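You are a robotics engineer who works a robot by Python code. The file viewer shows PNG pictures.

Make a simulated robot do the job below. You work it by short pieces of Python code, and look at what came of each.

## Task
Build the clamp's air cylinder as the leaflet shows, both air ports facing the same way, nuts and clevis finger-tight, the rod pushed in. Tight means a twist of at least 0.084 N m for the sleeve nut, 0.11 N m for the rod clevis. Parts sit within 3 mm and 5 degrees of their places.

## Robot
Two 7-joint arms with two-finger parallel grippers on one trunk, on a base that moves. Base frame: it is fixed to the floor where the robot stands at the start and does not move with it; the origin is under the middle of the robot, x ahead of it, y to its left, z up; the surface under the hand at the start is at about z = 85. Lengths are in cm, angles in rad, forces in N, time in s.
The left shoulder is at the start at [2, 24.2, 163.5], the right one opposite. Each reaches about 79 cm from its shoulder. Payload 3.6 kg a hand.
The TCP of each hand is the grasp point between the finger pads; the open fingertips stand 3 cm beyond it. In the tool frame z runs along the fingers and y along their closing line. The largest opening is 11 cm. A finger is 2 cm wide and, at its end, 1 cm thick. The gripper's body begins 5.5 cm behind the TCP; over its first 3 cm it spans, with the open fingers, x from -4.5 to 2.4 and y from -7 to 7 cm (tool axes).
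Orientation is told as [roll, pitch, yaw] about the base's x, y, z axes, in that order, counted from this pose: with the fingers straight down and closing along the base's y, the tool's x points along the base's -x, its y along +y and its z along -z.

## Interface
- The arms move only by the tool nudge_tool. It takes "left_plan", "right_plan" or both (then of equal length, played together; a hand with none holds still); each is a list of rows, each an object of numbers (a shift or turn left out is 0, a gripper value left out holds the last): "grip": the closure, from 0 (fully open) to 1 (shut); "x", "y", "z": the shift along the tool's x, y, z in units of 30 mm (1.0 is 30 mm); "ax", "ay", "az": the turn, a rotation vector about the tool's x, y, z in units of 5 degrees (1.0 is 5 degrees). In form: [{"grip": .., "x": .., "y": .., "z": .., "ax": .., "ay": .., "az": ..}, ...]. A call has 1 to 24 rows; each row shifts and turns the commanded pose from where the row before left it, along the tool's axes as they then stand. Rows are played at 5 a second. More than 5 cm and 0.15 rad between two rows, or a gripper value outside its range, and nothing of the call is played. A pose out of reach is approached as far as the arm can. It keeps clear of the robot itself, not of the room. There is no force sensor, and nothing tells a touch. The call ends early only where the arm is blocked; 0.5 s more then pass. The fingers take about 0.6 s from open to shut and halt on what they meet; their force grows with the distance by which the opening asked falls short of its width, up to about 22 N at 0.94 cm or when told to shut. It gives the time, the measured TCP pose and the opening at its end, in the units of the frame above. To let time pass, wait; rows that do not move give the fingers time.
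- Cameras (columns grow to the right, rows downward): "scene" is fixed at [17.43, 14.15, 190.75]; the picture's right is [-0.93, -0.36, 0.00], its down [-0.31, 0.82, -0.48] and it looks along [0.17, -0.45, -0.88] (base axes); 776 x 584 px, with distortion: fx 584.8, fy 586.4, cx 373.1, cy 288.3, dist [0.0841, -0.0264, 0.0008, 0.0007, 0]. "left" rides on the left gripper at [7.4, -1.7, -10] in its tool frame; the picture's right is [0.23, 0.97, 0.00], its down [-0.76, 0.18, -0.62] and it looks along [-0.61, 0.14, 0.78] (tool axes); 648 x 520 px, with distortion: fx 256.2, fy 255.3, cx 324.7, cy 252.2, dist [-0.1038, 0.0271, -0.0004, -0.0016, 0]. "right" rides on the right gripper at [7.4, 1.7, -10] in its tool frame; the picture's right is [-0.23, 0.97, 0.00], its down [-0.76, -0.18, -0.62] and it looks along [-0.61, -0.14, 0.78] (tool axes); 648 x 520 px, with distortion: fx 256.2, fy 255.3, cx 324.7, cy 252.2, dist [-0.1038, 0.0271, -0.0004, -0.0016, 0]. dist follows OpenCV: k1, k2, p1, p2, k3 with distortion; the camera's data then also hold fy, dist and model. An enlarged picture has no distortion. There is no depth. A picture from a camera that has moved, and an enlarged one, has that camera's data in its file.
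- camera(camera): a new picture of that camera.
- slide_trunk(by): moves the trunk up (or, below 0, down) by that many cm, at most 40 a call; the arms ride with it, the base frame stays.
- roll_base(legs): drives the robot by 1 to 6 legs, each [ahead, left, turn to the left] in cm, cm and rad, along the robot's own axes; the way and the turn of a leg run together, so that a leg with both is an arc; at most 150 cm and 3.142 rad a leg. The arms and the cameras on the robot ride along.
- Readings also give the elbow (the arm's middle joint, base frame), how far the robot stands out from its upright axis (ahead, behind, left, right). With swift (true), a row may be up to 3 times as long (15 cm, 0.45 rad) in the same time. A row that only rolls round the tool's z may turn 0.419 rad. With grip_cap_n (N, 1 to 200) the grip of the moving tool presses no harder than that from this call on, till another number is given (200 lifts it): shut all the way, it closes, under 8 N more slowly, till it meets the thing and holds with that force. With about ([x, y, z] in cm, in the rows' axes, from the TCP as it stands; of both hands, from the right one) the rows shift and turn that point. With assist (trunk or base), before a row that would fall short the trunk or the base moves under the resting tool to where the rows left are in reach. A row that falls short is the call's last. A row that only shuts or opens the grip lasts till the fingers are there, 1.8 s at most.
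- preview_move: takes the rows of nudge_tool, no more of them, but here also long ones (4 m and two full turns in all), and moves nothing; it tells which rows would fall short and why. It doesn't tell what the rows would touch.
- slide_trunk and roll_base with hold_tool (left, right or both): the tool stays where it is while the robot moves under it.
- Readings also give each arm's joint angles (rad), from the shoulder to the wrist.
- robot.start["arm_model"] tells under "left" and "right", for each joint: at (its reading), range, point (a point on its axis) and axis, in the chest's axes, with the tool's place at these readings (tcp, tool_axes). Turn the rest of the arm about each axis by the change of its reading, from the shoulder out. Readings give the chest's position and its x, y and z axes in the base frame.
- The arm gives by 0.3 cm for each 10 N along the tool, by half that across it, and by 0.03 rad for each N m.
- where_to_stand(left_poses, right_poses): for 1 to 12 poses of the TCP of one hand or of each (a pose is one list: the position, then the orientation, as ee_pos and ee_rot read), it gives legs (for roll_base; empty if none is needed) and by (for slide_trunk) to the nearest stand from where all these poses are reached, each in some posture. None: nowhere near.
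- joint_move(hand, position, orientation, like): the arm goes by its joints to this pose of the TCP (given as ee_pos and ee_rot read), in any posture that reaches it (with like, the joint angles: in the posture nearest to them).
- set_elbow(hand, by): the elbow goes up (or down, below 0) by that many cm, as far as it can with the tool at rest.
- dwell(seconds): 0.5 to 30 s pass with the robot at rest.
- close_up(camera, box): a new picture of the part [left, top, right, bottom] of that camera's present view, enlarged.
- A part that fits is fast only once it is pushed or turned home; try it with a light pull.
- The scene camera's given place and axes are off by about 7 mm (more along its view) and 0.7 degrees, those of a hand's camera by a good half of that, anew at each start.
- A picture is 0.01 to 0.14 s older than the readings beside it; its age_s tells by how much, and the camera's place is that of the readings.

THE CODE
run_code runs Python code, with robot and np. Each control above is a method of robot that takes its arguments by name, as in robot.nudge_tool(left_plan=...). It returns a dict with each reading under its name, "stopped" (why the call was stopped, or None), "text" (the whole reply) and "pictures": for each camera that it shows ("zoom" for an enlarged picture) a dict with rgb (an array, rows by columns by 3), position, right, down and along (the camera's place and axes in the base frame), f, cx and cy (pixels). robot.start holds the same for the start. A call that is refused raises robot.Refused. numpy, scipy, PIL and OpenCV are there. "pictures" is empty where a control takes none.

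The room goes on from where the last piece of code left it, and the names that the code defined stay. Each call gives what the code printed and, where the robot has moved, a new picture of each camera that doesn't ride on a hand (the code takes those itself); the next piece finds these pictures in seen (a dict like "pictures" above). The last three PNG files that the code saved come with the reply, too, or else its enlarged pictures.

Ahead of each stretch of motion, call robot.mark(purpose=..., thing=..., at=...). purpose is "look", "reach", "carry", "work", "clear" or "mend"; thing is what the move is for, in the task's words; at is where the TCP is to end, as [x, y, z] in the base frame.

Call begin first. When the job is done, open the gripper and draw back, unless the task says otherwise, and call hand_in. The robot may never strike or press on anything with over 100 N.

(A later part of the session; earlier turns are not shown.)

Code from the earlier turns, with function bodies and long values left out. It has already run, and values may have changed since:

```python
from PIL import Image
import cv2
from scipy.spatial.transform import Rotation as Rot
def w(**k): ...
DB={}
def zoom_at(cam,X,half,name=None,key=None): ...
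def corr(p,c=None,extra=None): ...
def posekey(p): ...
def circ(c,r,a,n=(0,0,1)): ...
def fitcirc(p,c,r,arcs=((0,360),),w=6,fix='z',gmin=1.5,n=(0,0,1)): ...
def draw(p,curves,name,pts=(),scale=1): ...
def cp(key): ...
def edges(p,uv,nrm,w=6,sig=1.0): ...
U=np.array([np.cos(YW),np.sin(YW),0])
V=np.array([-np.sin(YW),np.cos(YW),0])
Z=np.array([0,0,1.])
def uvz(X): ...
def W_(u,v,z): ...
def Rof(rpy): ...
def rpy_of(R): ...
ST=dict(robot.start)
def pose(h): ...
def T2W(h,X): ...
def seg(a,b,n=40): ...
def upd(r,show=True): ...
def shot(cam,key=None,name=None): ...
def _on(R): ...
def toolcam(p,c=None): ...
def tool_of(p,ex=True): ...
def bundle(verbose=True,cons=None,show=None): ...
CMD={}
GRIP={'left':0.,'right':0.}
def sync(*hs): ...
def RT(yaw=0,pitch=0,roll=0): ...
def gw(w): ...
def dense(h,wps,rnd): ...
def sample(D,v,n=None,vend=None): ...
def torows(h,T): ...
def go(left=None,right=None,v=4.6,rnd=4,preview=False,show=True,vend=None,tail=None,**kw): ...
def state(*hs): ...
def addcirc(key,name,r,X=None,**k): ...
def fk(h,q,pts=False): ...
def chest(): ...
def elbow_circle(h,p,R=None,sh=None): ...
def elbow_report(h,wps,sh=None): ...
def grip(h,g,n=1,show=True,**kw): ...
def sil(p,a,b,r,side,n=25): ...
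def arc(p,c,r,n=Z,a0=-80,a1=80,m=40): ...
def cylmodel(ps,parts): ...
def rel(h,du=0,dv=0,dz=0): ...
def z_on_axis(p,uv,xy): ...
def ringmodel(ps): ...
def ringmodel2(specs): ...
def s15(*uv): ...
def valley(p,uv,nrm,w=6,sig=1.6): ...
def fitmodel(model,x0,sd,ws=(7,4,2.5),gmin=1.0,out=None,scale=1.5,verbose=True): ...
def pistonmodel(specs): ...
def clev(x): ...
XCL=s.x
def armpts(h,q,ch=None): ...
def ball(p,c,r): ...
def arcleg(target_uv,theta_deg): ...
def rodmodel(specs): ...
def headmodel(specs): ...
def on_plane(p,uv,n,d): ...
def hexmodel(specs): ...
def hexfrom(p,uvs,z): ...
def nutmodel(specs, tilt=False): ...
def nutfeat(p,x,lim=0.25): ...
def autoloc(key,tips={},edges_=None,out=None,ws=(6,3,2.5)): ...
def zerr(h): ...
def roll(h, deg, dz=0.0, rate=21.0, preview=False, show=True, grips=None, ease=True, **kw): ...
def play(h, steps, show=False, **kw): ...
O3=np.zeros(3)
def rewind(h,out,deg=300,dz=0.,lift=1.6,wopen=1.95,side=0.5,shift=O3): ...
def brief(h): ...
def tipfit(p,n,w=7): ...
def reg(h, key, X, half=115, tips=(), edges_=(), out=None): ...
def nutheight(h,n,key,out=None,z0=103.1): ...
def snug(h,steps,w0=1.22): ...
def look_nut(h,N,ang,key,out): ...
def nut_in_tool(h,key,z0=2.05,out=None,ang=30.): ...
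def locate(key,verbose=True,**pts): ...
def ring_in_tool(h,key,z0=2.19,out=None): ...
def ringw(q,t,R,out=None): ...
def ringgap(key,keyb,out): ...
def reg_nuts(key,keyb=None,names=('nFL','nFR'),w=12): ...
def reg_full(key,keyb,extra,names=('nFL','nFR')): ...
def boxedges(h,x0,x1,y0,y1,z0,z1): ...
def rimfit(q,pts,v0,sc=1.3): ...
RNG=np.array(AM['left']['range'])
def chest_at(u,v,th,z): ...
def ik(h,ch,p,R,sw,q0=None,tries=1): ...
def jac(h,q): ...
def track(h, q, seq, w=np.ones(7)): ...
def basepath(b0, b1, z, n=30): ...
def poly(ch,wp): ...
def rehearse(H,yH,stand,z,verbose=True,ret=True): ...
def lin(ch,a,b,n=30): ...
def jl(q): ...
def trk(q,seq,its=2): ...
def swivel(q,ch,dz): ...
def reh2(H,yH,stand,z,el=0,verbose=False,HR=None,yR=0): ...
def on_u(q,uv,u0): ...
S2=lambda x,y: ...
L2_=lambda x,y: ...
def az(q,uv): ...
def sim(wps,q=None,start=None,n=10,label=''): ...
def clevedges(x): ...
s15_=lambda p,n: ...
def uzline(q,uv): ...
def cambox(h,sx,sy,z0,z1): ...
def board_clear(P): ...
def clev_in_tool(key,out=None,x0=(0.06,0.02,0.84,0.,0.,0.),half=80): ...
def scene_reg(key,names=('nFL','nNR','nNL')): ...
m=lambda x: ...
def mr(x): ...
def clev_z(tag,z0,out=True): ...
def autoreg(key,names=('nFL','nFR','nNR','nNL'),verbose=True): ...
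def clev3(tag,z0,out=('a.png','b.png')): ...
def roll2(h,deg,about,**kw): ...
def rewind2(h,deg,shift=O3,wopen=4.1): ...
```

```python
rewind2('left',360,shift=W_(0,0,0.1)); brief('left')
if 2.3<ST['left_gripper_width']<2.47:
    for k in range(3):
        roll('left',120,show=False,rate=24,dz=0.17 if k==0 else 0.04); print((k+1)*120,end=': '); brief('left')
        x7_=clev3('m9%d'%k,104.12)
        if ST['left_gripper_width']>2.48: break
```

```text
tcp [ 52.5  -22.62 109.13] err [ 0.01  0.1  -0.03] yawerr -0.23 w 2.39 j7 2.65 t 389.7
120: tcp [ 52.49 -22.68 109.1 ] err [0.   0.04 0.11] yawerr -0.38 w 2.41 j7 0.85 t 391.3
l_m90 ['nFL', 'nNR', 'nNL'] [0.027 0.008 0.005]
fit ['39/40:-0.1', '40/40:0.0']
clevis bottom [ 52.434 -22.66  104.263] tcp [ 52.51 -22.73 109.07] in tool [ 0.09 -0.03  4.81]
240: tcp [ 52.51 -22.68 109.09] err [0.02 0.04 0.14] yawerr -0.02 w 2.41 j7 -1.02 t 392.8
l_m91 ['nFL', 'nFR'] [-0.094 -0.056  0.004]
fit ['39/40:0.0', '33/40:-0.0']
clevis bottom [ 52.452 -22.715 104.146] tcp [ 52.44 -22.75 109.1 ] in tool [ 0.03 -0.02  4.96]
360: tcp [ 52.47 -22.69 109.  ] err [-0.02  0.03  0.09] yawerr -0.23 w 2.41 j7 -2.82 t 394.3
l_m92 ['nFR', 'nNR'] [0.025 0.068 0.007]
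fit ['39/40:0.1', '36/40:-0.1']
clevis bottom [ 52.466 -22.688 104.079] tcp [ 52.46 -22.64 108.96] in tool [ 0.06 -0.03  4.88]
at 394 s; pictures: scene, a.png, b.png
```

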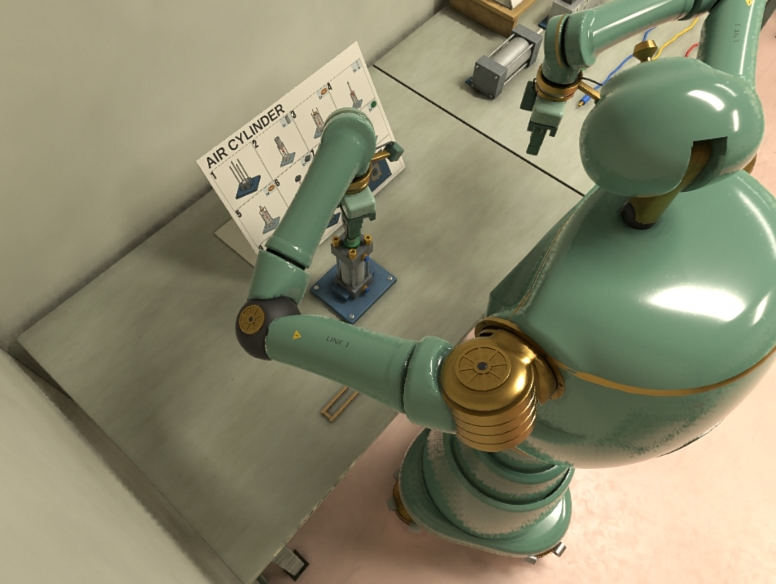

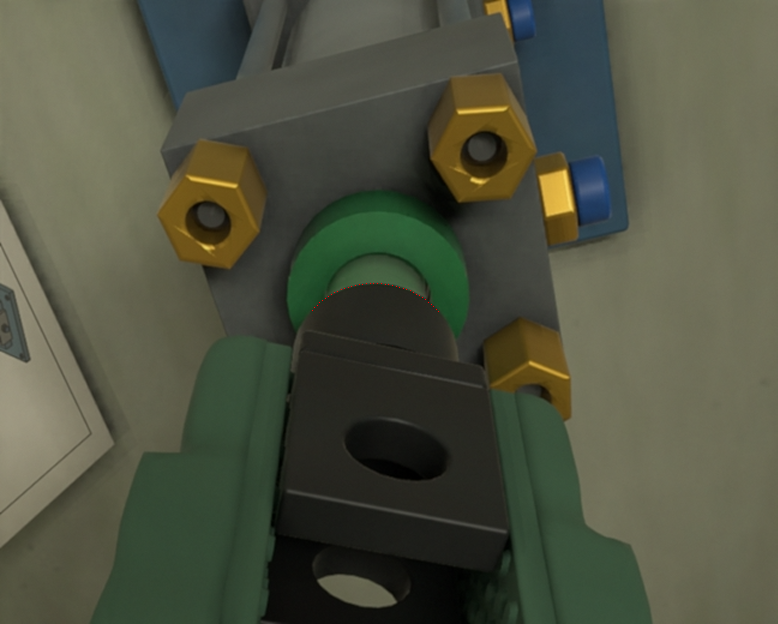

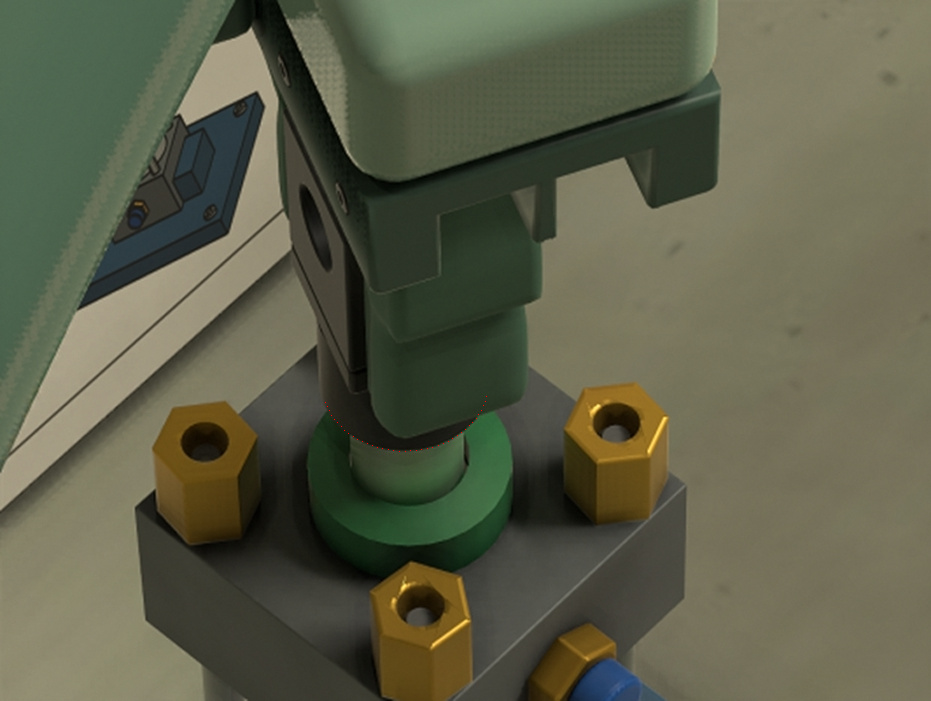

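```python
rewind2('left',360,shift=W_(0,0,0.1)); brief('left')
if 2.3<ST['left_gripper_width']<2.47:
    for k in range(3):
        roll('left',120,show=False,rate=24,dz=0.17 if k==0 else 0.04); print((k+1)*120,end=': '); brief('left')
        x8_=clev3('ma%d'%k,104.02)
        if ST['left_gripper_width']>2.48: break
```

```text
tcp [ 52.47 -22.67 109.03] err [-0.02  0.04  0.02] yawerr -0.17 w 2.38 j7 2.65 t 399.7
120: tcp [ 52.47 -22.74 108.93] err [-0.02 -0.02  0.09] yawerr -0.32 w 2.4 j7 0.86 t 401.4
l_ma0 ['nFL', 'nNR', 'nNL'] [-0.039 -0.066 -0.028]
fit ['39/40:-0.1', '40/40:0.0']
clevis bottom [ 52.418 -22.702 104.126] tcp [ 52.46 -22.75 109.  ] in tool [ 0.06 -0.03  4.87]
240: tcp [ 52.49 -22.71 108.98] err [-0.01  0.01  0.18] yawerr -0.14 w 2.4 j7 -1.03 t 402.9
l_ma1 ['nFL', 'nFR'] [-0.018 -0.002  0.011]
fit ['40/40:0.0', '33/40:-0.0']
clevis bottom [ 52.458 -22.691 104.048] tcp [ 52.45 -22.73 108.98] in tool [ 0.03 -0.02  4.93]
360: tcp [ 52.42 -22.69 108.97] err [-0.07  0.03  0.21] yawerr -0.29 w 2.4 j7 -2.84 t 404.4
l_ma2 ['nFR', 'nNR'] [ 0.051 -0.002 -0.02 ]
fit ['39/40:-0.0', '35/40:-0.1']
clevis bottom [ 52.469 -22.686 104.023] tcp [ 52.45 -22.67 108.95] in tool [ 0.01 -0.03  4.93]
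at 404 s; pictures: scene, a.png, b.png
```

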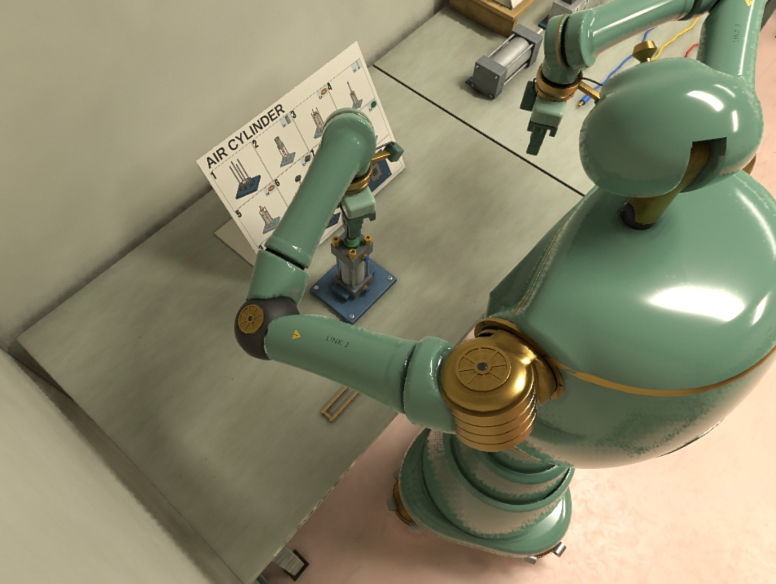

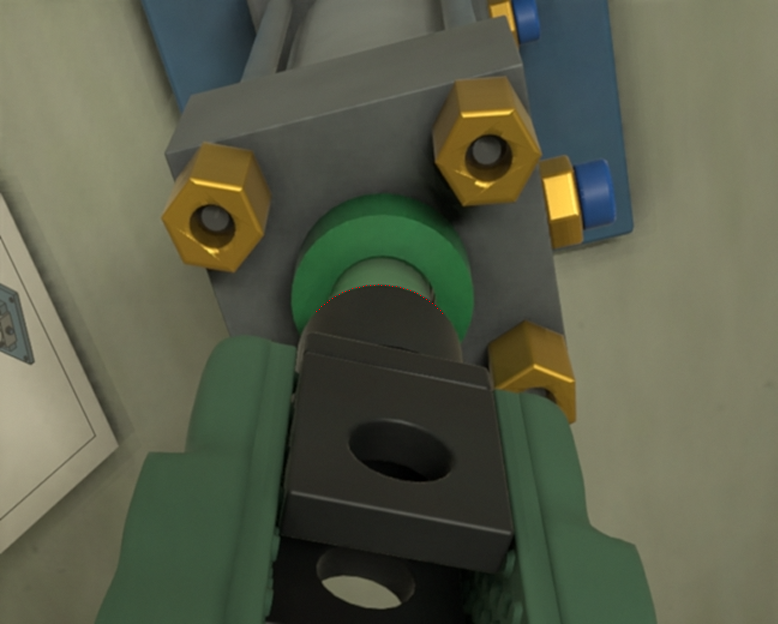

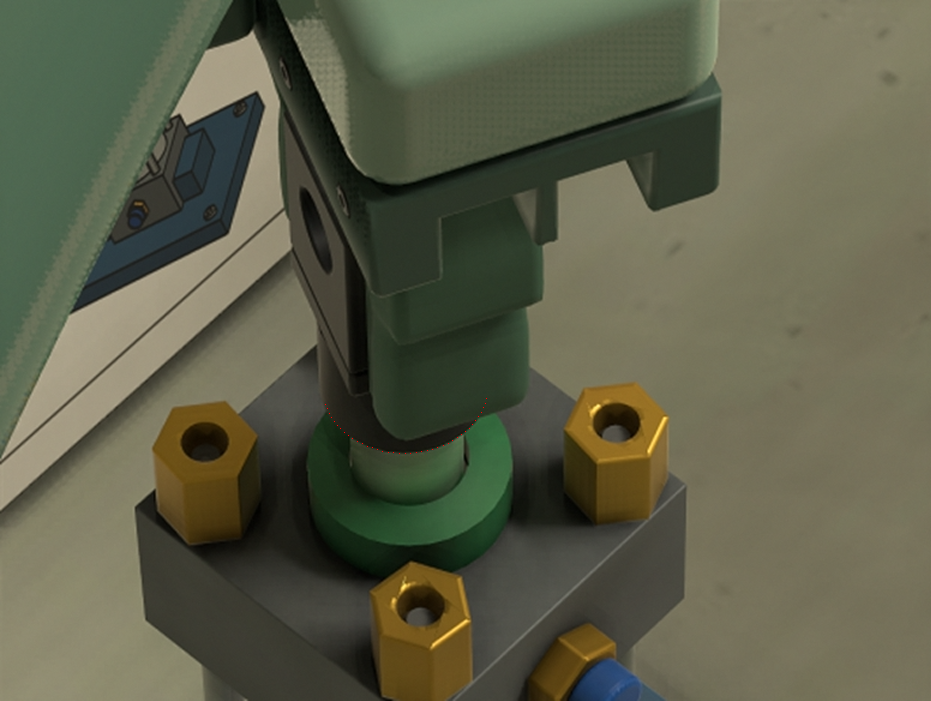

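```python
RA=W_(52.44,-22.68,104.7); ch=chest(); state()
def dirv(phi): return np.cos(np.radians(phi))*U+np.sin(np.radians(phi))*V
for phi,pit in ((50,-90),(70,-90),(90,-90),(90,-80),(70,-80)):
    Rr=RT(phi,pit); q=np.array(ST['right_joint angles']); P,t,R=armpts('right',q,ch)
    wp=[(t,R),(RA-Rr[:,2]*8,Rr),(RA-Rr[:,2]*2,Rr)]
    Q=track('right',q,sum([lin(ch,a,b,25) for a,b in zip(wp,wp[1:])],[])); PP=np.array([armpts('right',a,ch)[0] for a in Q]); mg=np.minimum(Q-RNG[:,0],RNG[:,1]-Q)
    print(phi,pit,'rot %.0f'%np.degrees(Rot.from_matrix(R.T@Rr).magnitude()),np.round(Q[-1],2),'margin %.2f(j%d)'%(mg.min(),mg.min(0).argmin()+1),'min|j6| %.2f'%np.abs(Q[:,5]).min(),'elbow',uvz(PP[-1][3]),'min elbow z %.0f'%PP[:,3,2].min(),'wrist min z %.0f'%PP[:,5,2].min(),'travel',np.round(np.abs(np.diff(Q,axis=0)).sum(0),1))
```

```text
left uvz [ 52.45 -22.7  108.98] rpy [-0.1 -0.1 62.7] err [-0.04  0.02  0.22] [-0.05 -0.12 -0.29] w 2.4 elbow [ 43.93   3.29 118.09] q [ 1.3   0.4  -1.13  1.84  2.32 -2.52 -2.84]
right uvz [ 37.75 -56.22 113.13] rpy [-0.1  0.1 23. ] err [-0.04  0.    0.02] [0. 0. 0.] w 2.41 elbow [ 25.56 -82.24 132.93] q [ 2.11  1.2  -1.86  2.49  2.37 -1.86  1.41]
t 404.4 chest [ 12.28 -29.6  127.53]
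50 -90 rot 93 [ 0.94  0.51 -1.6   2.   -0.63 -0.73  1.88] margin -0.16(j4) min|j6| 0.73 elbow [ 34.65 -67.13 108.6 ] min elbow z 109 wrist min z 105 travel [1.3 0.7 0.3 0.9 3.2 1.1 0.6]
70 -90 rot 99 [ 0.83  0.55 -1.33  1.85  0.03  0.04  0.8 ] margin -0.06(j4) min|j6| 0.02 elbow [ 32.63 -68.33 107.37] min elbow z 107 wrist min z 105 travel [1.4 0.7 0.6 0.8 2.4 2.1 0.7]
90 -90 rot 108 [ 0.79  0.43 -1.1   1.59  2.55 -0.76 -1.33] margin 0.01(j4) min|j6| 0.39 elbow [ 33.2  -65.27 105.98] min elbow z 106 wrist min z 105 travel [1.4 0.8 0.9 0.9 1.9 2.1 2.8]
90 -80 rot 101 [ 0.95  0.49 -1.24  1.67  2.35 -0.66 -1.09] margin 0.02(j4) min|j6| 0.51 elbow [ 35.61 -66.89 109.57] min elbow z 110 wrist min z 108 travel [1.2 0.7 0.8 0.8 1.6 1.7 2.6]
70 -80 rot 91 [ 1.03  0.58 -1.48  1.93  0.39 -0.17  0.7 ] margin -0.04(j4) min|j6| 0.11 elbow [ 35.66 -69.2  111.59] min elbow z 112 wrist min z 108 travel [1.1 0.6 0.4 0.7 2.  1.8 0.7]
at 404 s; pictures: none, as the robot has not moved
```

```python
for phi,pit in ((90,-90),(100,-90),(95,-85),(105,-85)):
    Rr=RT(phi,pit); q=np.array(ST['right_joint angles']); P,t,R=armpts('right',q,ch)
    Rm=R@Rot.from_rotvec(Rot.from_matrix(R.T@Rr).as_rotvec()*0.45).as_matrix()
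    wp=[(t,R),(W_(49,-48,109),Rm),(RA-Rr[:,2]*8,Rr),(RA-Rr[:,2]*2,Rr)]
    Q=track('right',q,sum([lin(ch,a,b,25) for a,b in zip(wp,wp[1:])],[])); PP=np.array([armpts('right',a,ch)[0] for a in Q]); mg=np.minimum(Q-RNG[:,0],RNG[:,1]-Q)
    print(phi,pit,'rot %.0f'%np.degrees(Rot.from_matrix(R.T@Rr).magnitude()),np.round(Q[-1],2),'margin %.2f(j%d)'%(mg.min(),mg.min(0).argmin()+1),'min|j6| %.2f'%np.abs(Q[:,5]).min(),'elbow',uvz(PP[-1][3]),'max step %.2f'%np.abs(np.diff(Q,axis=0)).max(),'travel',np.round(np.abs(np.diff(Q,axis=0)).sum(0),1))
def steprows(h,steps):
    p,R=CMD[h]; rows=[]; g=GRIP[h]
    for d,a,gg in steps:
        dl=R.T@np.array(d,float)/3; row={}
        if np.abs(dl).max()>0: row.update(x=float(dl[0]),y=float(dl[1]),z=float(dl[2]))
        if a: row['az']=float(a/5)
        if gg is not None: g=float(gg); row['grip']=g
        if not row: row['x']=0.
        rows.append(row); p=p+d; R=R@Rot.from_rotvec([0,0,np.radians(a)]).as_matrix()
    return rows,(p,R),g
RR=RT(97,-87); Rm=CMD['right'][1]@Rot.from_rotvec(Rot.from_matrix(CMD['right'][1].T@RR).as_rotvec()*0.45).as_matrix()
Rw=[(W_(49,-48,109),Rm,gw(3)),(RA-RR[:,2]*8.5,RR,gw(3.4))]
Lst=[(O3,0,gw(4.1)),(O3,0,None),(O3,0,None),(Z*0.08,-8,None)]+[(O3,-164/7,None)]*7+[(Z*0.08,-8,None),(O3,0,None),(O3,0,1.0),(O3,0,None),(O3,0,None),(O3,0,None)]
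lrows,lend,lg=steprows('left',Lst); rrows,rposes=torows('right',sample(dense('right',Rw,4),4.6,len(lrows)))
print(len(lrows),max(np.linalg.norm([r['ax'],r['ay'],r['az']]) for r in rrows)*5)
print(robot.preview_move(left_plan=lrows,right_plan=rrows)['text'])
```

```text
90 -90 rot 108 [ 0.79  0.44 -1.1   1.59  2.56 -0.76 -1.34] margin 0.02(j4) min|j6| 0.49 elbow [ 33.28 -65.33 106.08] max step 0.09 travel [1.4 0.8 0.9 0.9 1.4 1.9 2.8]
100 -90 rot 113 [ 0.9   0.38 -1.16  1.41  2.76 -1.03 -1.35] margin 0.00(j5) min|j6| 0.70 elbow [ 35.75 -63.72 107.79] max step 0.08 travel [1.2 0.9 0.8 1.1 1.3 1.8 2.8]
95 -85 rot 107 [ 0.91  0.44 -1.18  1.55  2.57 -0.84 -1.25] margin 0.02(j4) min|j6| 0.64 elbow [ 35.41 -65.41 108.35] max step 0.08 travel [1.2 0.8 0.8 0.9 1.2 1.7 2.7]
105 -85 rot 112 [ 0.99  0.37 -1.22  1.36  2.76 -1.13 -1.27] margin -0.00(j5) min|j6| 0.83 elbow [ 37.5  -63.22 109.7 ] max step 0.07 travel [1.1 0.9 0.7 1.2 1.2 1.6 2.7]
17 7.384420111181548
every row is in reach
at 404 s; pictures: scene
```

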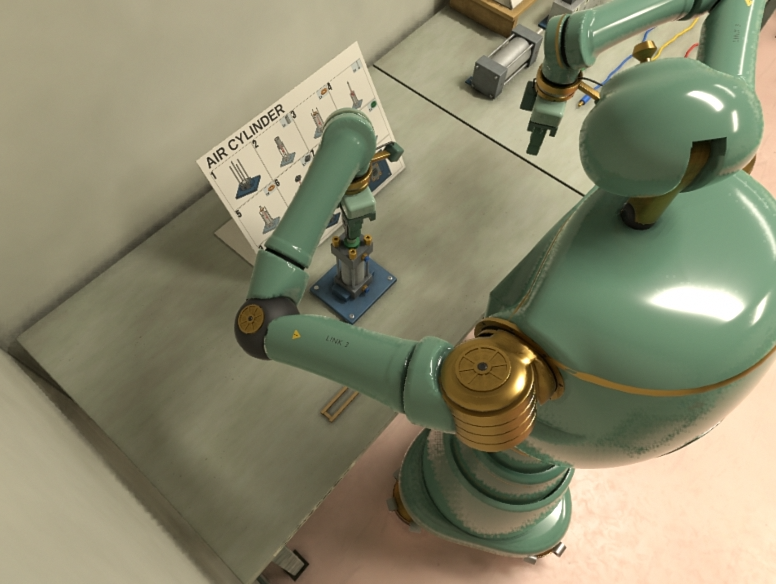

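```python
robot.mark(purpose='reach',thing='piston rod',at=list(map(float,RA-RR[:,2]*2)))
r=robot.nudge_tool(left_plan=lrows,right_plan=rrows,grip_cap_n=200); upd(r,False)
if r.get('stopped'): print(r['text'][:400]); sync()
else:
    CMD['left']=lend; GRIP['left']=lg; CMD['right']=rposes[-1]; GRIP['right']=rrows[-1]['grip']
state()
if not r.get('stopped') and 2.3<ST['left_gripper_width']<2.45:
    robot.mark(purpose='work',thing='piston rod',at=list(map(float,rel('left',0,0,2.7))))
    go(left=[(rel('left',0,0,2.7),None,None)],v=0.7)
    p=zoom_at('scene',W_(52.42,-23.7,106),48,'a.png','s_p0'); p=zoom_at('right',W_(52.44,-22.7,104.7),90,'b.png','r_p0'); p=zoom_at('left',W_(52.44,-24,104.7),130,'c.png','l_p0')
```

```text
left uvz [ 52.48 -22.71 108.95] rpy [-2.00e-01 -1.00e-01 -1.17e+02] err [-0.02  0.01  0.03] [ 0.05  0.2  -0.02] w 2.39 elbow [ 44.7    5.19 130.25] q [ 1.74  0.47 -1.67  1.83  2.21 -1.8  -0.09]
right uvz [ 53.38 -30.97 105.16] rpy [  3.4 -86.9  93.7] err [-0.1   0.14  0.02] [-0.03  0.19  0.03] w 3.38 elbow [ 32.88 -67.75 107.1 ] q [ 0.8   0.51 -0.98  1.52  2.64 -1.12 -1.19]
t 408.2 chest [ 12.17 -29.5  127.56]
left uvz [ 52.54 -22.83 111.6 ] rpy [-2.000e-01 -1.000e-01 -1.171e+02] err [ 0.05 -0.11 -0.02] [ 0.09  0.24 -0.14] w 2.39 elbow [ 44.3    4.88 131.81] q [ 1.81  0.47 -1.66  1.83  2.29 -1.84 -0.09]
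t 409.9 chest [ 12.2  -29.51 127.55]
at 410 s; pictures: scene, a.png, b.png, c.png
```

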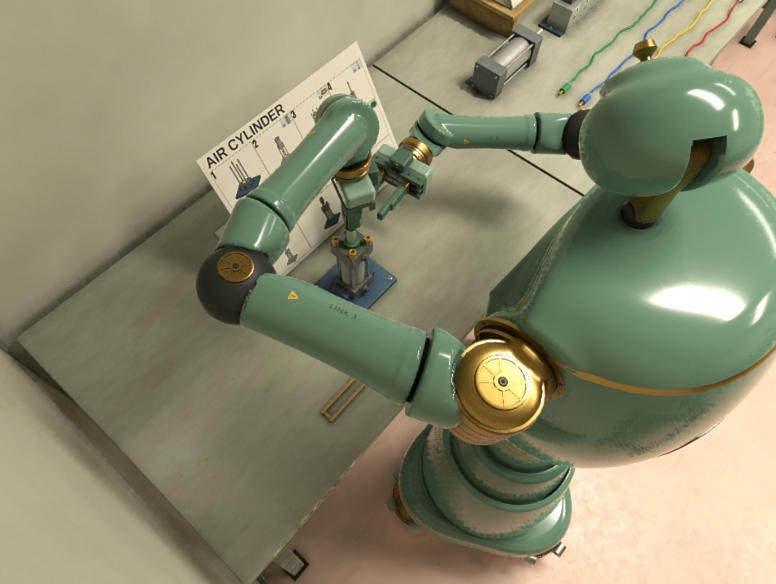

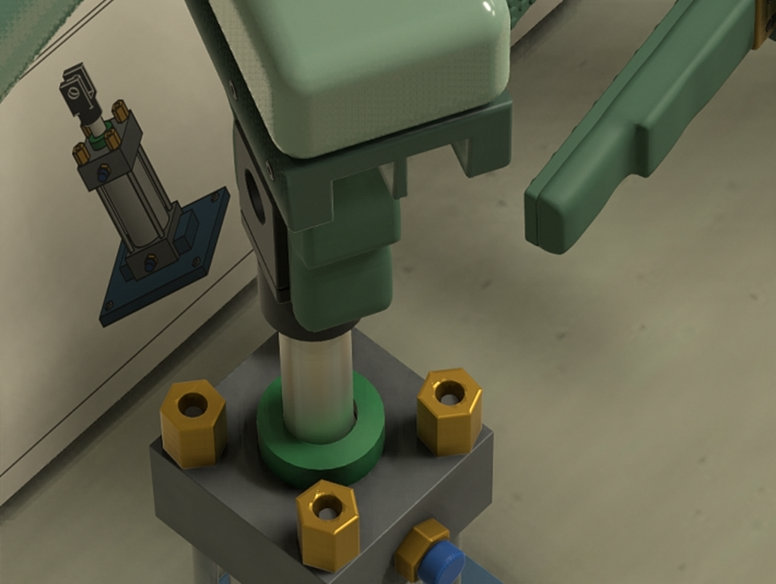

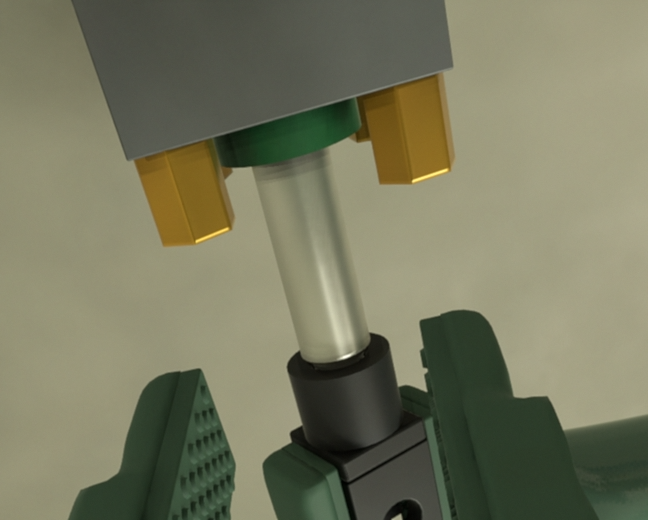

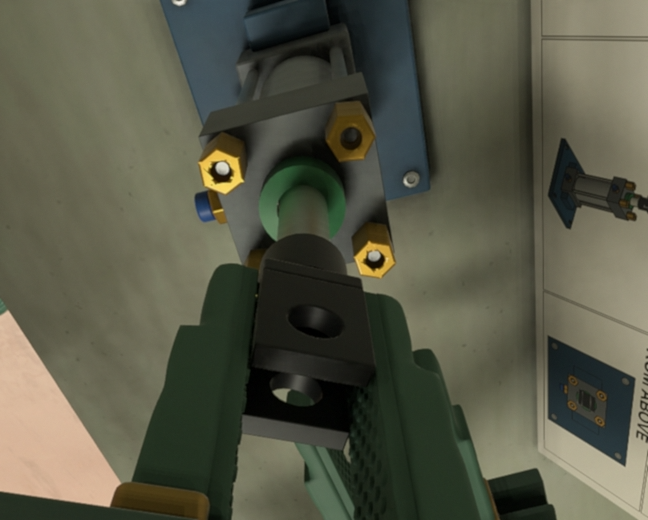

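```python
qr=cp('r_p0'); qs=dict(cp('s_p0')); qs['cx']+=0.7
def mr(x):
    b=W_(x[0],x[1],0); return [(qr,sil(qr,b+Z*102.9,b+Z*106.2,0.8,s)) for s in(-1,1)]
xr=fitmodel(mr,[52.47,-22.7],[.5,.001],ws=(12,4,2.5),out=['a.png'],scale=1.3); t,R=tool_of(DB['r_p0']); print('rod',np.round(xr,3),'in tool',np.round(R.T@(W_(xr[0],xr[1],104.7)-t),2),'tcp',uvz(t))
p=zoom_at('right',W_(52.47,-22.7,106.6),54,None,'r_p0z'); Image.fromarray(cv2.resize(p['rgb'][130:390,162:486],None,fx=3,fy=3,interpolation=cv2.INTER_CUBIC)).save('b.png')
qz=cp('r_p0z'); b=W_(xr[0],xr[1],0)
x=fitmodel(lambda x:[(qz,arc(qz,b+Z*x[0],1.164,Z,60,100)),(qz,arc(qz,b+Z*x[0],1.164,Z,-100,-60)),(qz,arc(qz,b+Z*x[1],0.8,Z,-60,60))],[106.7,106.55],[.3,.3],ws=(6,3),out=['c.png']); print(x)
```

```text
fit ['20/25:0.6', '25/25:-0.5']
rod [ 52.568 -22.7  ] in tool [ 0.09 -0.12  8.51] tcp [ 53.5  -31.14 105.25]
fit ['3/40:-0.7', '15/40:-0.5', '40/40:-0.0']
[106.77465854 106.62033907]
at 410 s; pictures: a.png, b.png, c.png
```

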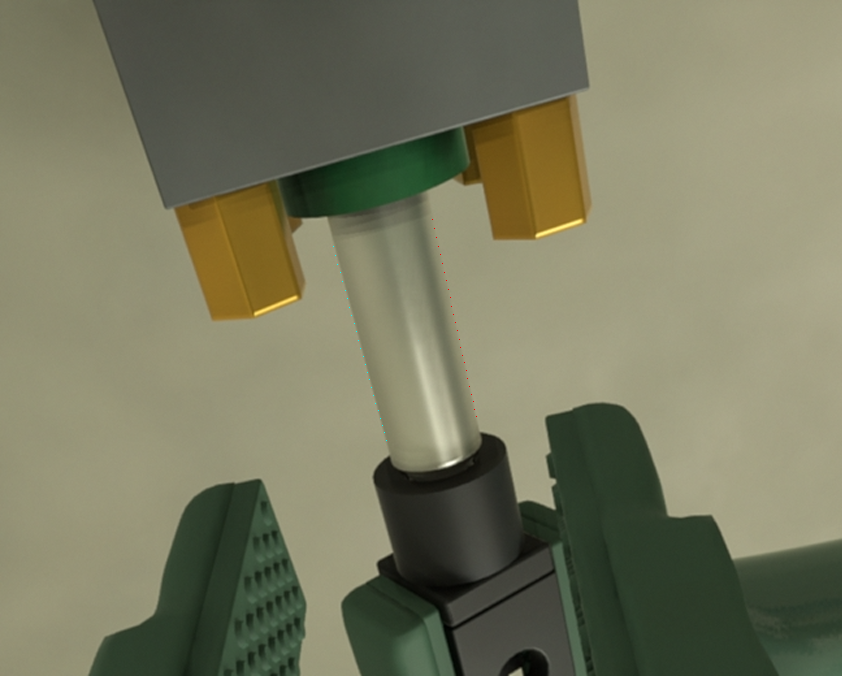

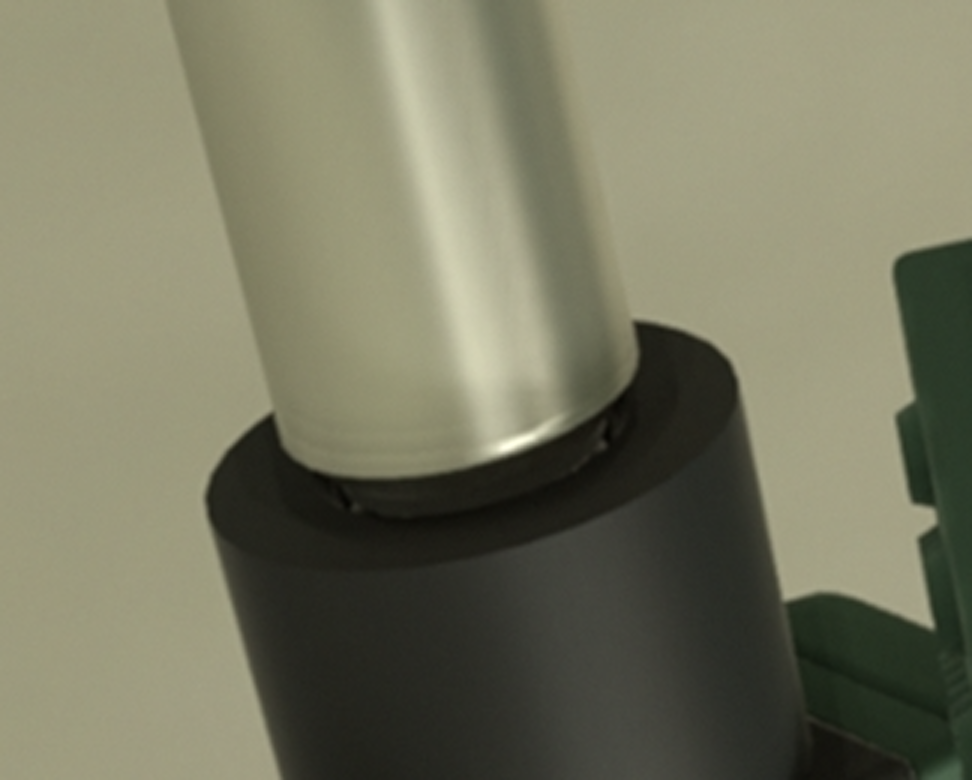

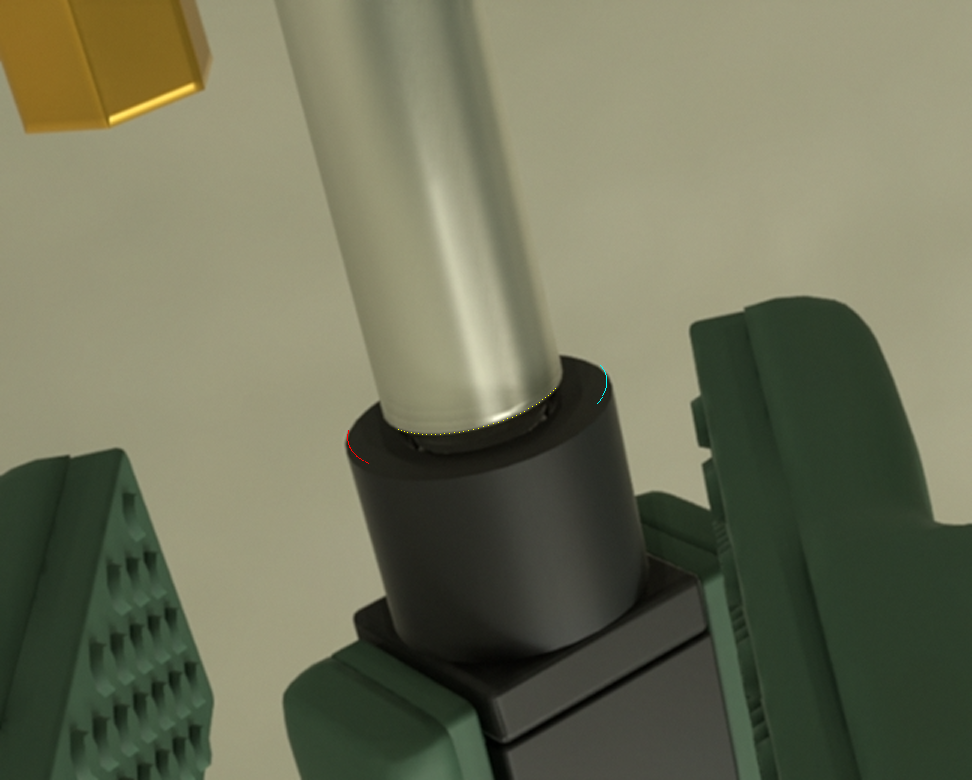

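```python
Rc_=CMD['right'][1]
tgt=CMD['right'][0]+Rc_@np.array([0.0,-0.1,7.0])
Rw=[(CMD['right'][0]+Rc_@np.array([0.0,-0.1,3.0]),None,None),(tgt,None,gw(2.7))]
go(right=Rw,preview=True,v=1.6)
go(right=Rw,v=1.6,rnd=1.5,vend=3)
p=zoom_at('right',W_(52.47,-22.7,104.7),90,None,'r_p1'); qr=cp('r_p1')
def mr(x):
    b=W_(x[0],x[1],0); return [(qr,sil(qr,b+Z*103.2,b+Z*105.4,0.8,s)) for s in(-1,1)]
xr=fitmodel(mr,[52.5,-22.7],[.5,.001],ws=(14,4,2.5),out=['a.png'],scale=1.3); t,R=tool_of(DB['r_p1']); rin=R.T@(W_(xr[0],xr[1],104.7)-t); print('rod',np.round(xr,3),'in tool',np.round(rin,2),'tcp',uvz(t))
p=zoom_at('scene',W_(52.42,-23.7,106),48,'b.png','s_p1')
```

```text
7 rows; every row is in reach
right uvz [ 52.71 -24.1  104.76] rpy [  5.9 -86.9  91.4] err [-0.01  0.06 -0.02] [0.01 0.32 0.31] w 2.79 elbow [ 33.71 -62.75 105.53] q [ 0.78  0.34 -0.98  1.49  2.45 -1.04 -1.13]
t 411.6 chest [ 12.2  -29.51 127.53]
fit ['25/25:0.2', '25/25:-0.2']
rod [ 52.46 -22.7 ] in tool [-0.01  0.04  1.49] tcp [ 52.69 -24.17 104.77]
at 412 s; pictures: scene, a.png, b.png
```

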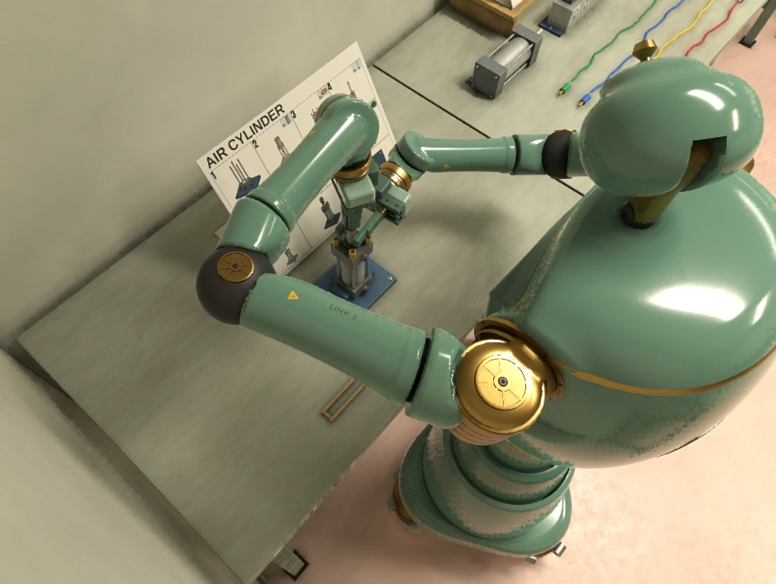

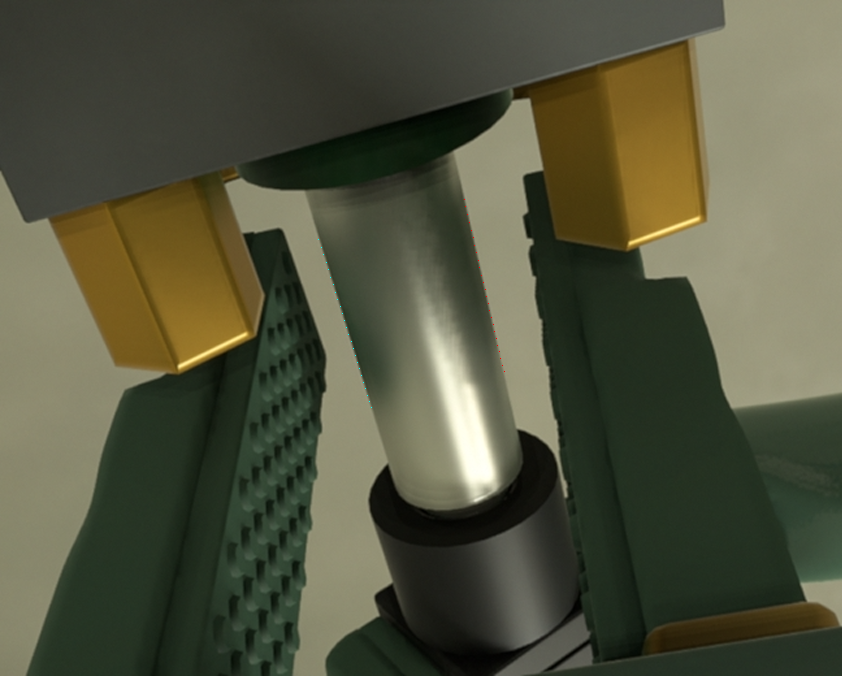

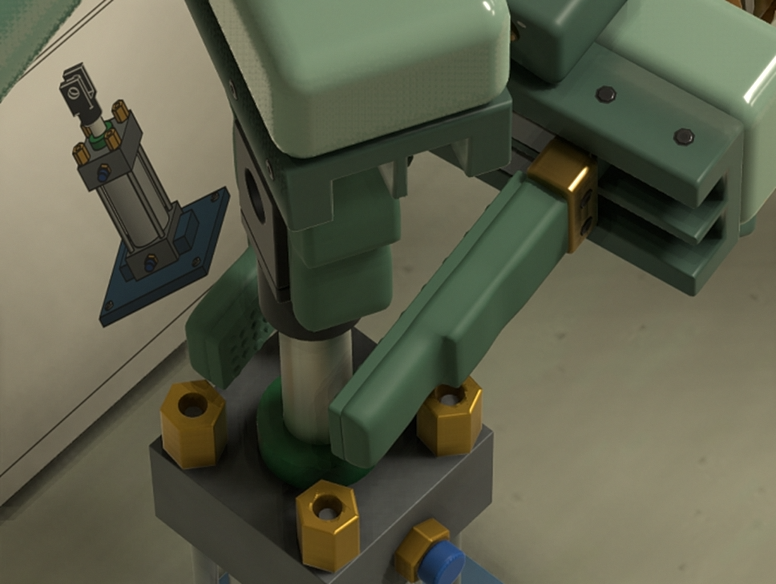

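```python
grip('right',1.0,show=False); state('right')
robot.mark(purpose='work',thing='rod clevis',at=list(map(float,CMD['left'][0])))
roll('left',40,show=False,rate=14,grip_cap_n=8); brief('left'); print('right w',ST['right_gripper_width'])
p=zoom_at('left',T2W('left',[0,0,2])[0],90,'a.png','l_t1'); p=zoom_at('right',W_(52.47,-22.7,106.0),70,'b.png','r_t1')
```

```text
right uvz [ 52.62 -24.09 104.72] rpy [  6.  -86.9  91.2] err [-0.1   0.07 -0.06] [0.01 0.33 0.2 ] w 1.54 elbow [ 33.86 -62.72 105.46] q [ 0.78  0.34 -0.98  1.49  2.45 -1.04 -1.13]
t 412.2 chest [ 12.22 -29.51 127.53]
tcp [ 52.46 -22.79 111.62] err [-0.03 -0.08  0.  ] yawerr -0.25 w 2.39 j7 -0.70 t 413.4
right w 1.53
at 413 s; pictures: scene, a.png, b.png
```

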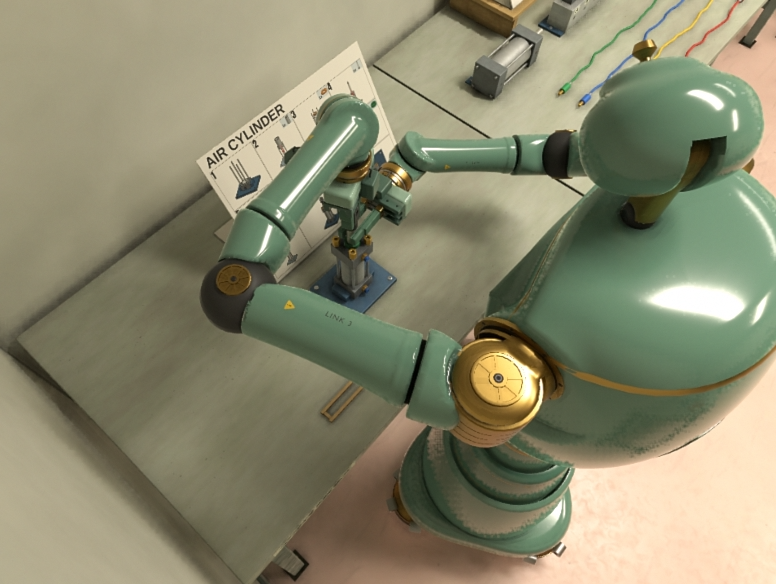

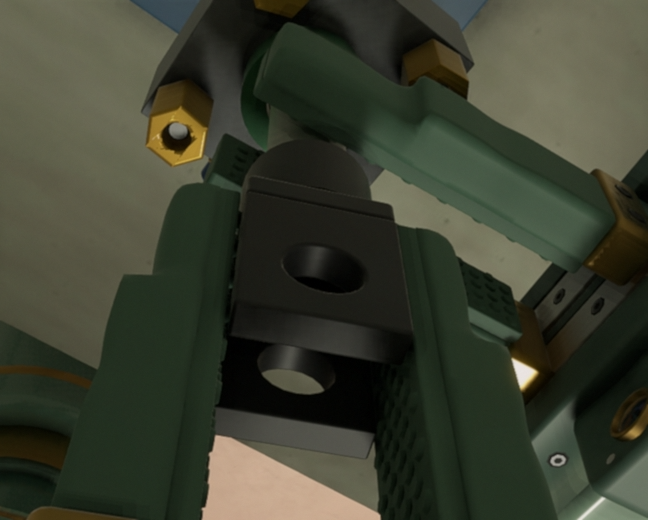

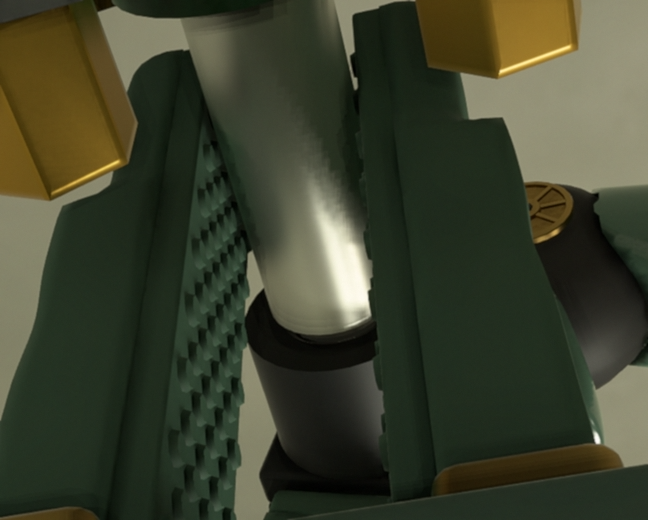

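```python
def gap_under(key,out=None):
    p=zoom_at('right',W_(52.47,-22.7,106.6),54,None,key); qz=cp(key); b=W_(52.46,-22.7,0)
    def m(x):
        b=W_(x[2],-22.7,0); return [(qz,arc(qz,b+Z*x[0],1.164,Z,-80,15)),(qz,arc(qz,b+Z*x[1],0.8,Z,-60,40))]
    x=fitmodel(m,[106.75,106.6,52.46],[.3,.3,.2],ws=(12,5,2.5),gmin=0.3,out=[out],scale=1.4); print('clevis bottom %.3f shoulder %.3f gap %.3f'%(x[0],x[1],x[0]-x[1])); return x
gap_under('r_t1z','a.png')
for k in range(2):
    roll('left',35,show=False,rate=14); print(40+35*(k+1),end=': '); brief('left'); print('right w',ST['right_gripper_width']); gap_under('r_t2z%d'%k,'b.png')
    if ST['left_gripper_width']>2.5: break
p=zoom_at('left',T2W('left',[0,0,2])[0],90,'c.png','l_t2')
```

```text
fit ['29/40:0.0', '25/40:0.0']
clevis bottom 106.725 shoulder 106.480 gap 0.245
75: tcp [ 52.49 -22.75 111.64] err [-0.01 -0.03  0.02] yawerr 0.14 w 2.39 j7 -1.23 t 414.4
right w 1.52
fit ['24/40:0.1', '30/40:0.0']
clevis bottom 106.774 shoulder 106.512 gap 0.261
110: tcp [ 52.55 -22.8  111.61] err [ 0.05 -0.08 -0.01] yawerr -0.04 w 2.43 j7 -1.74 t 415.6
right w 1.53
fit ['27/40:0.1', '23/40:-0.0']
clevis bottom 106.759 shoulder 106.518 gap 0.240
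at 416 s; pictures: scene, a.png, b.png, c.png
```

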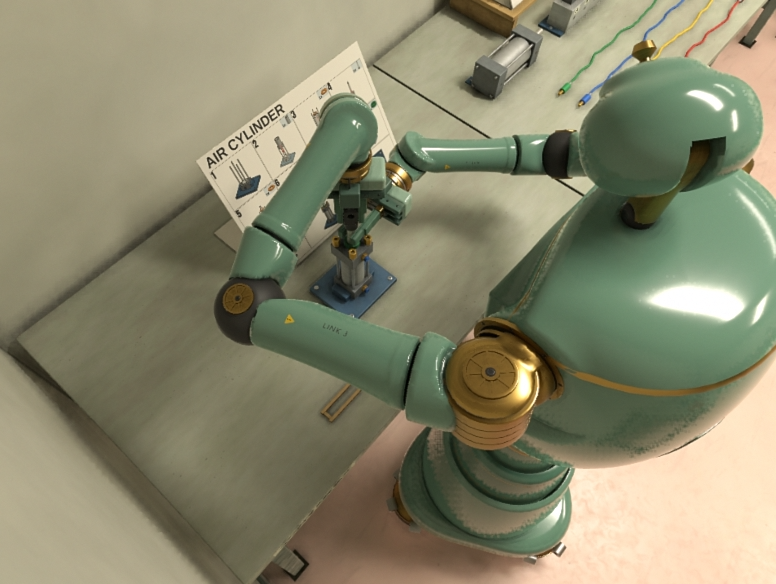

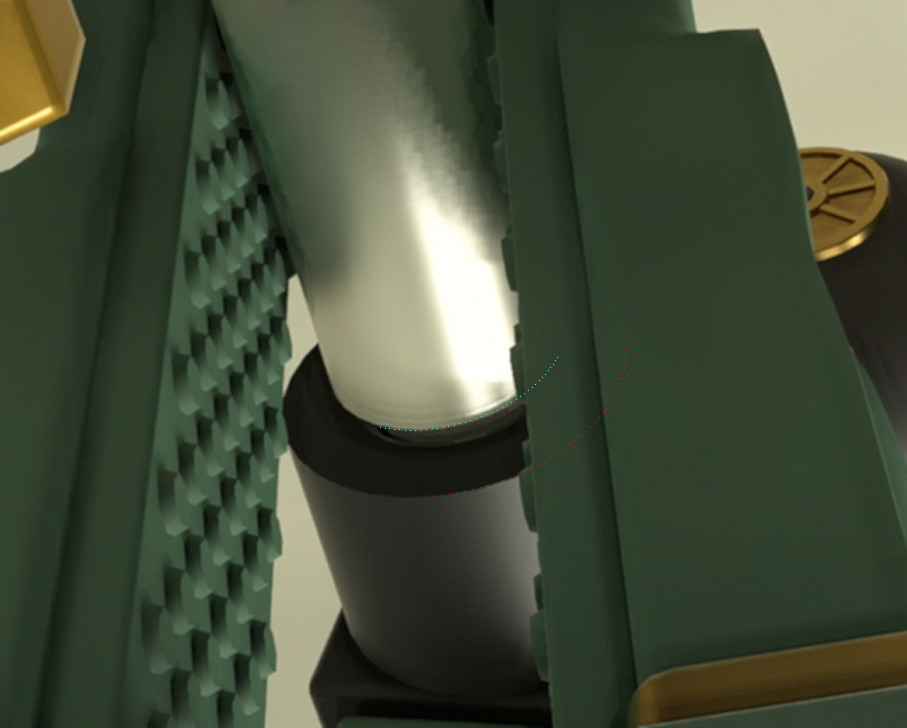

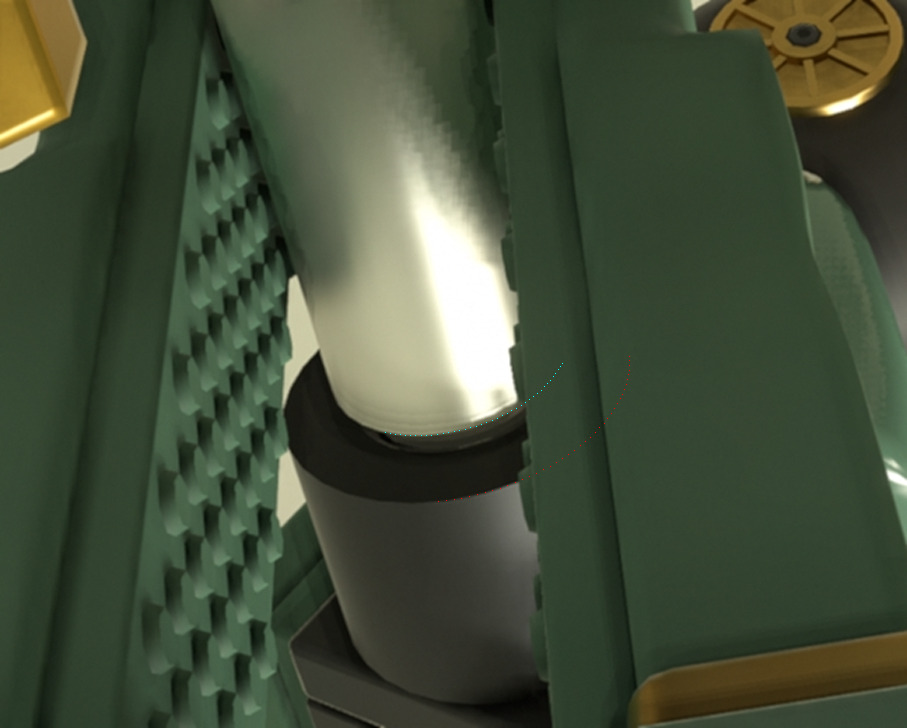

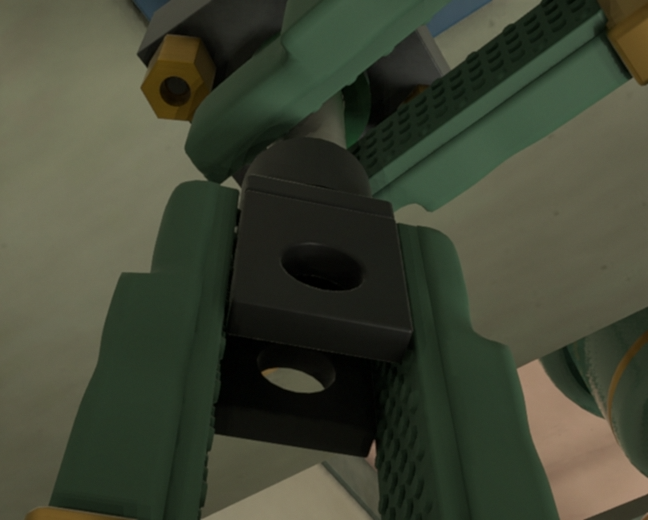

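```python
def lag_of(key):
    q=toolcam(DB[key]); w,d,t,H_,h1,h2=XCL[3:9]
    def m(x):
        Rr=Rot.from_euler('z',np.radians(x[3])).as_matrix(); c=np.array(x[:3]); P=lambda i,j,z:c+Rr@np.array([i,j,z])
        o=[np.linspace(P(s*a,d*.8,0),P(s*a,-d*.8,0),20) for s in(-1,1) for a in (w,)]+[np.linspace(P(w-t,d*.8,0),P(w-t,-d*.8,0),20),np.linspace(P(w,d*.8,H_-h1),P(w,-d*.8,H_-h1),20)]
        return [(q,X) for X in o]
    x=fitmodel(m,[0.05,-0.03,-0.5,0],[.2,.01,.2,5],ws=(9,4,2.5),gmin=0.3,verbose=False,out=['t.png']); return np.round(x,2)
print('lag',lag_of('l_t1'),lag_of('l_t2'))
roll('left',20,show=False,rate=10,grip_cap_n=6.5); brief('left'); print('right w',ST['right_gripper_width']); gap_under('r_t3z','b.png')
p=zoom_at('left',T2W('left',[0,0,2])[0],90,'c.png','l_t3'); print('lag',lag_of('l_t3'))
```

```text
lag [ 0.2  -0.03 -0.68  0.16] [ 0.11 -0.03 -0.55 -0.9 ]
tcp [ 52.53 -22.79 111.58] err [ 0.04 -0.07 -0.04] yawerr -0.04 w 2.48 j7 -2.03 t 416.5
right w 1.52
fit ['23/40:0.0', '28/40:0.1']
clevis bottom 106.747 shoulder 106.498 gap 0.249
lag [ 0.11 -0.03 -0.54 -2.33]
at 416 s; pictures: scene, b.png, c.png, t.png
```

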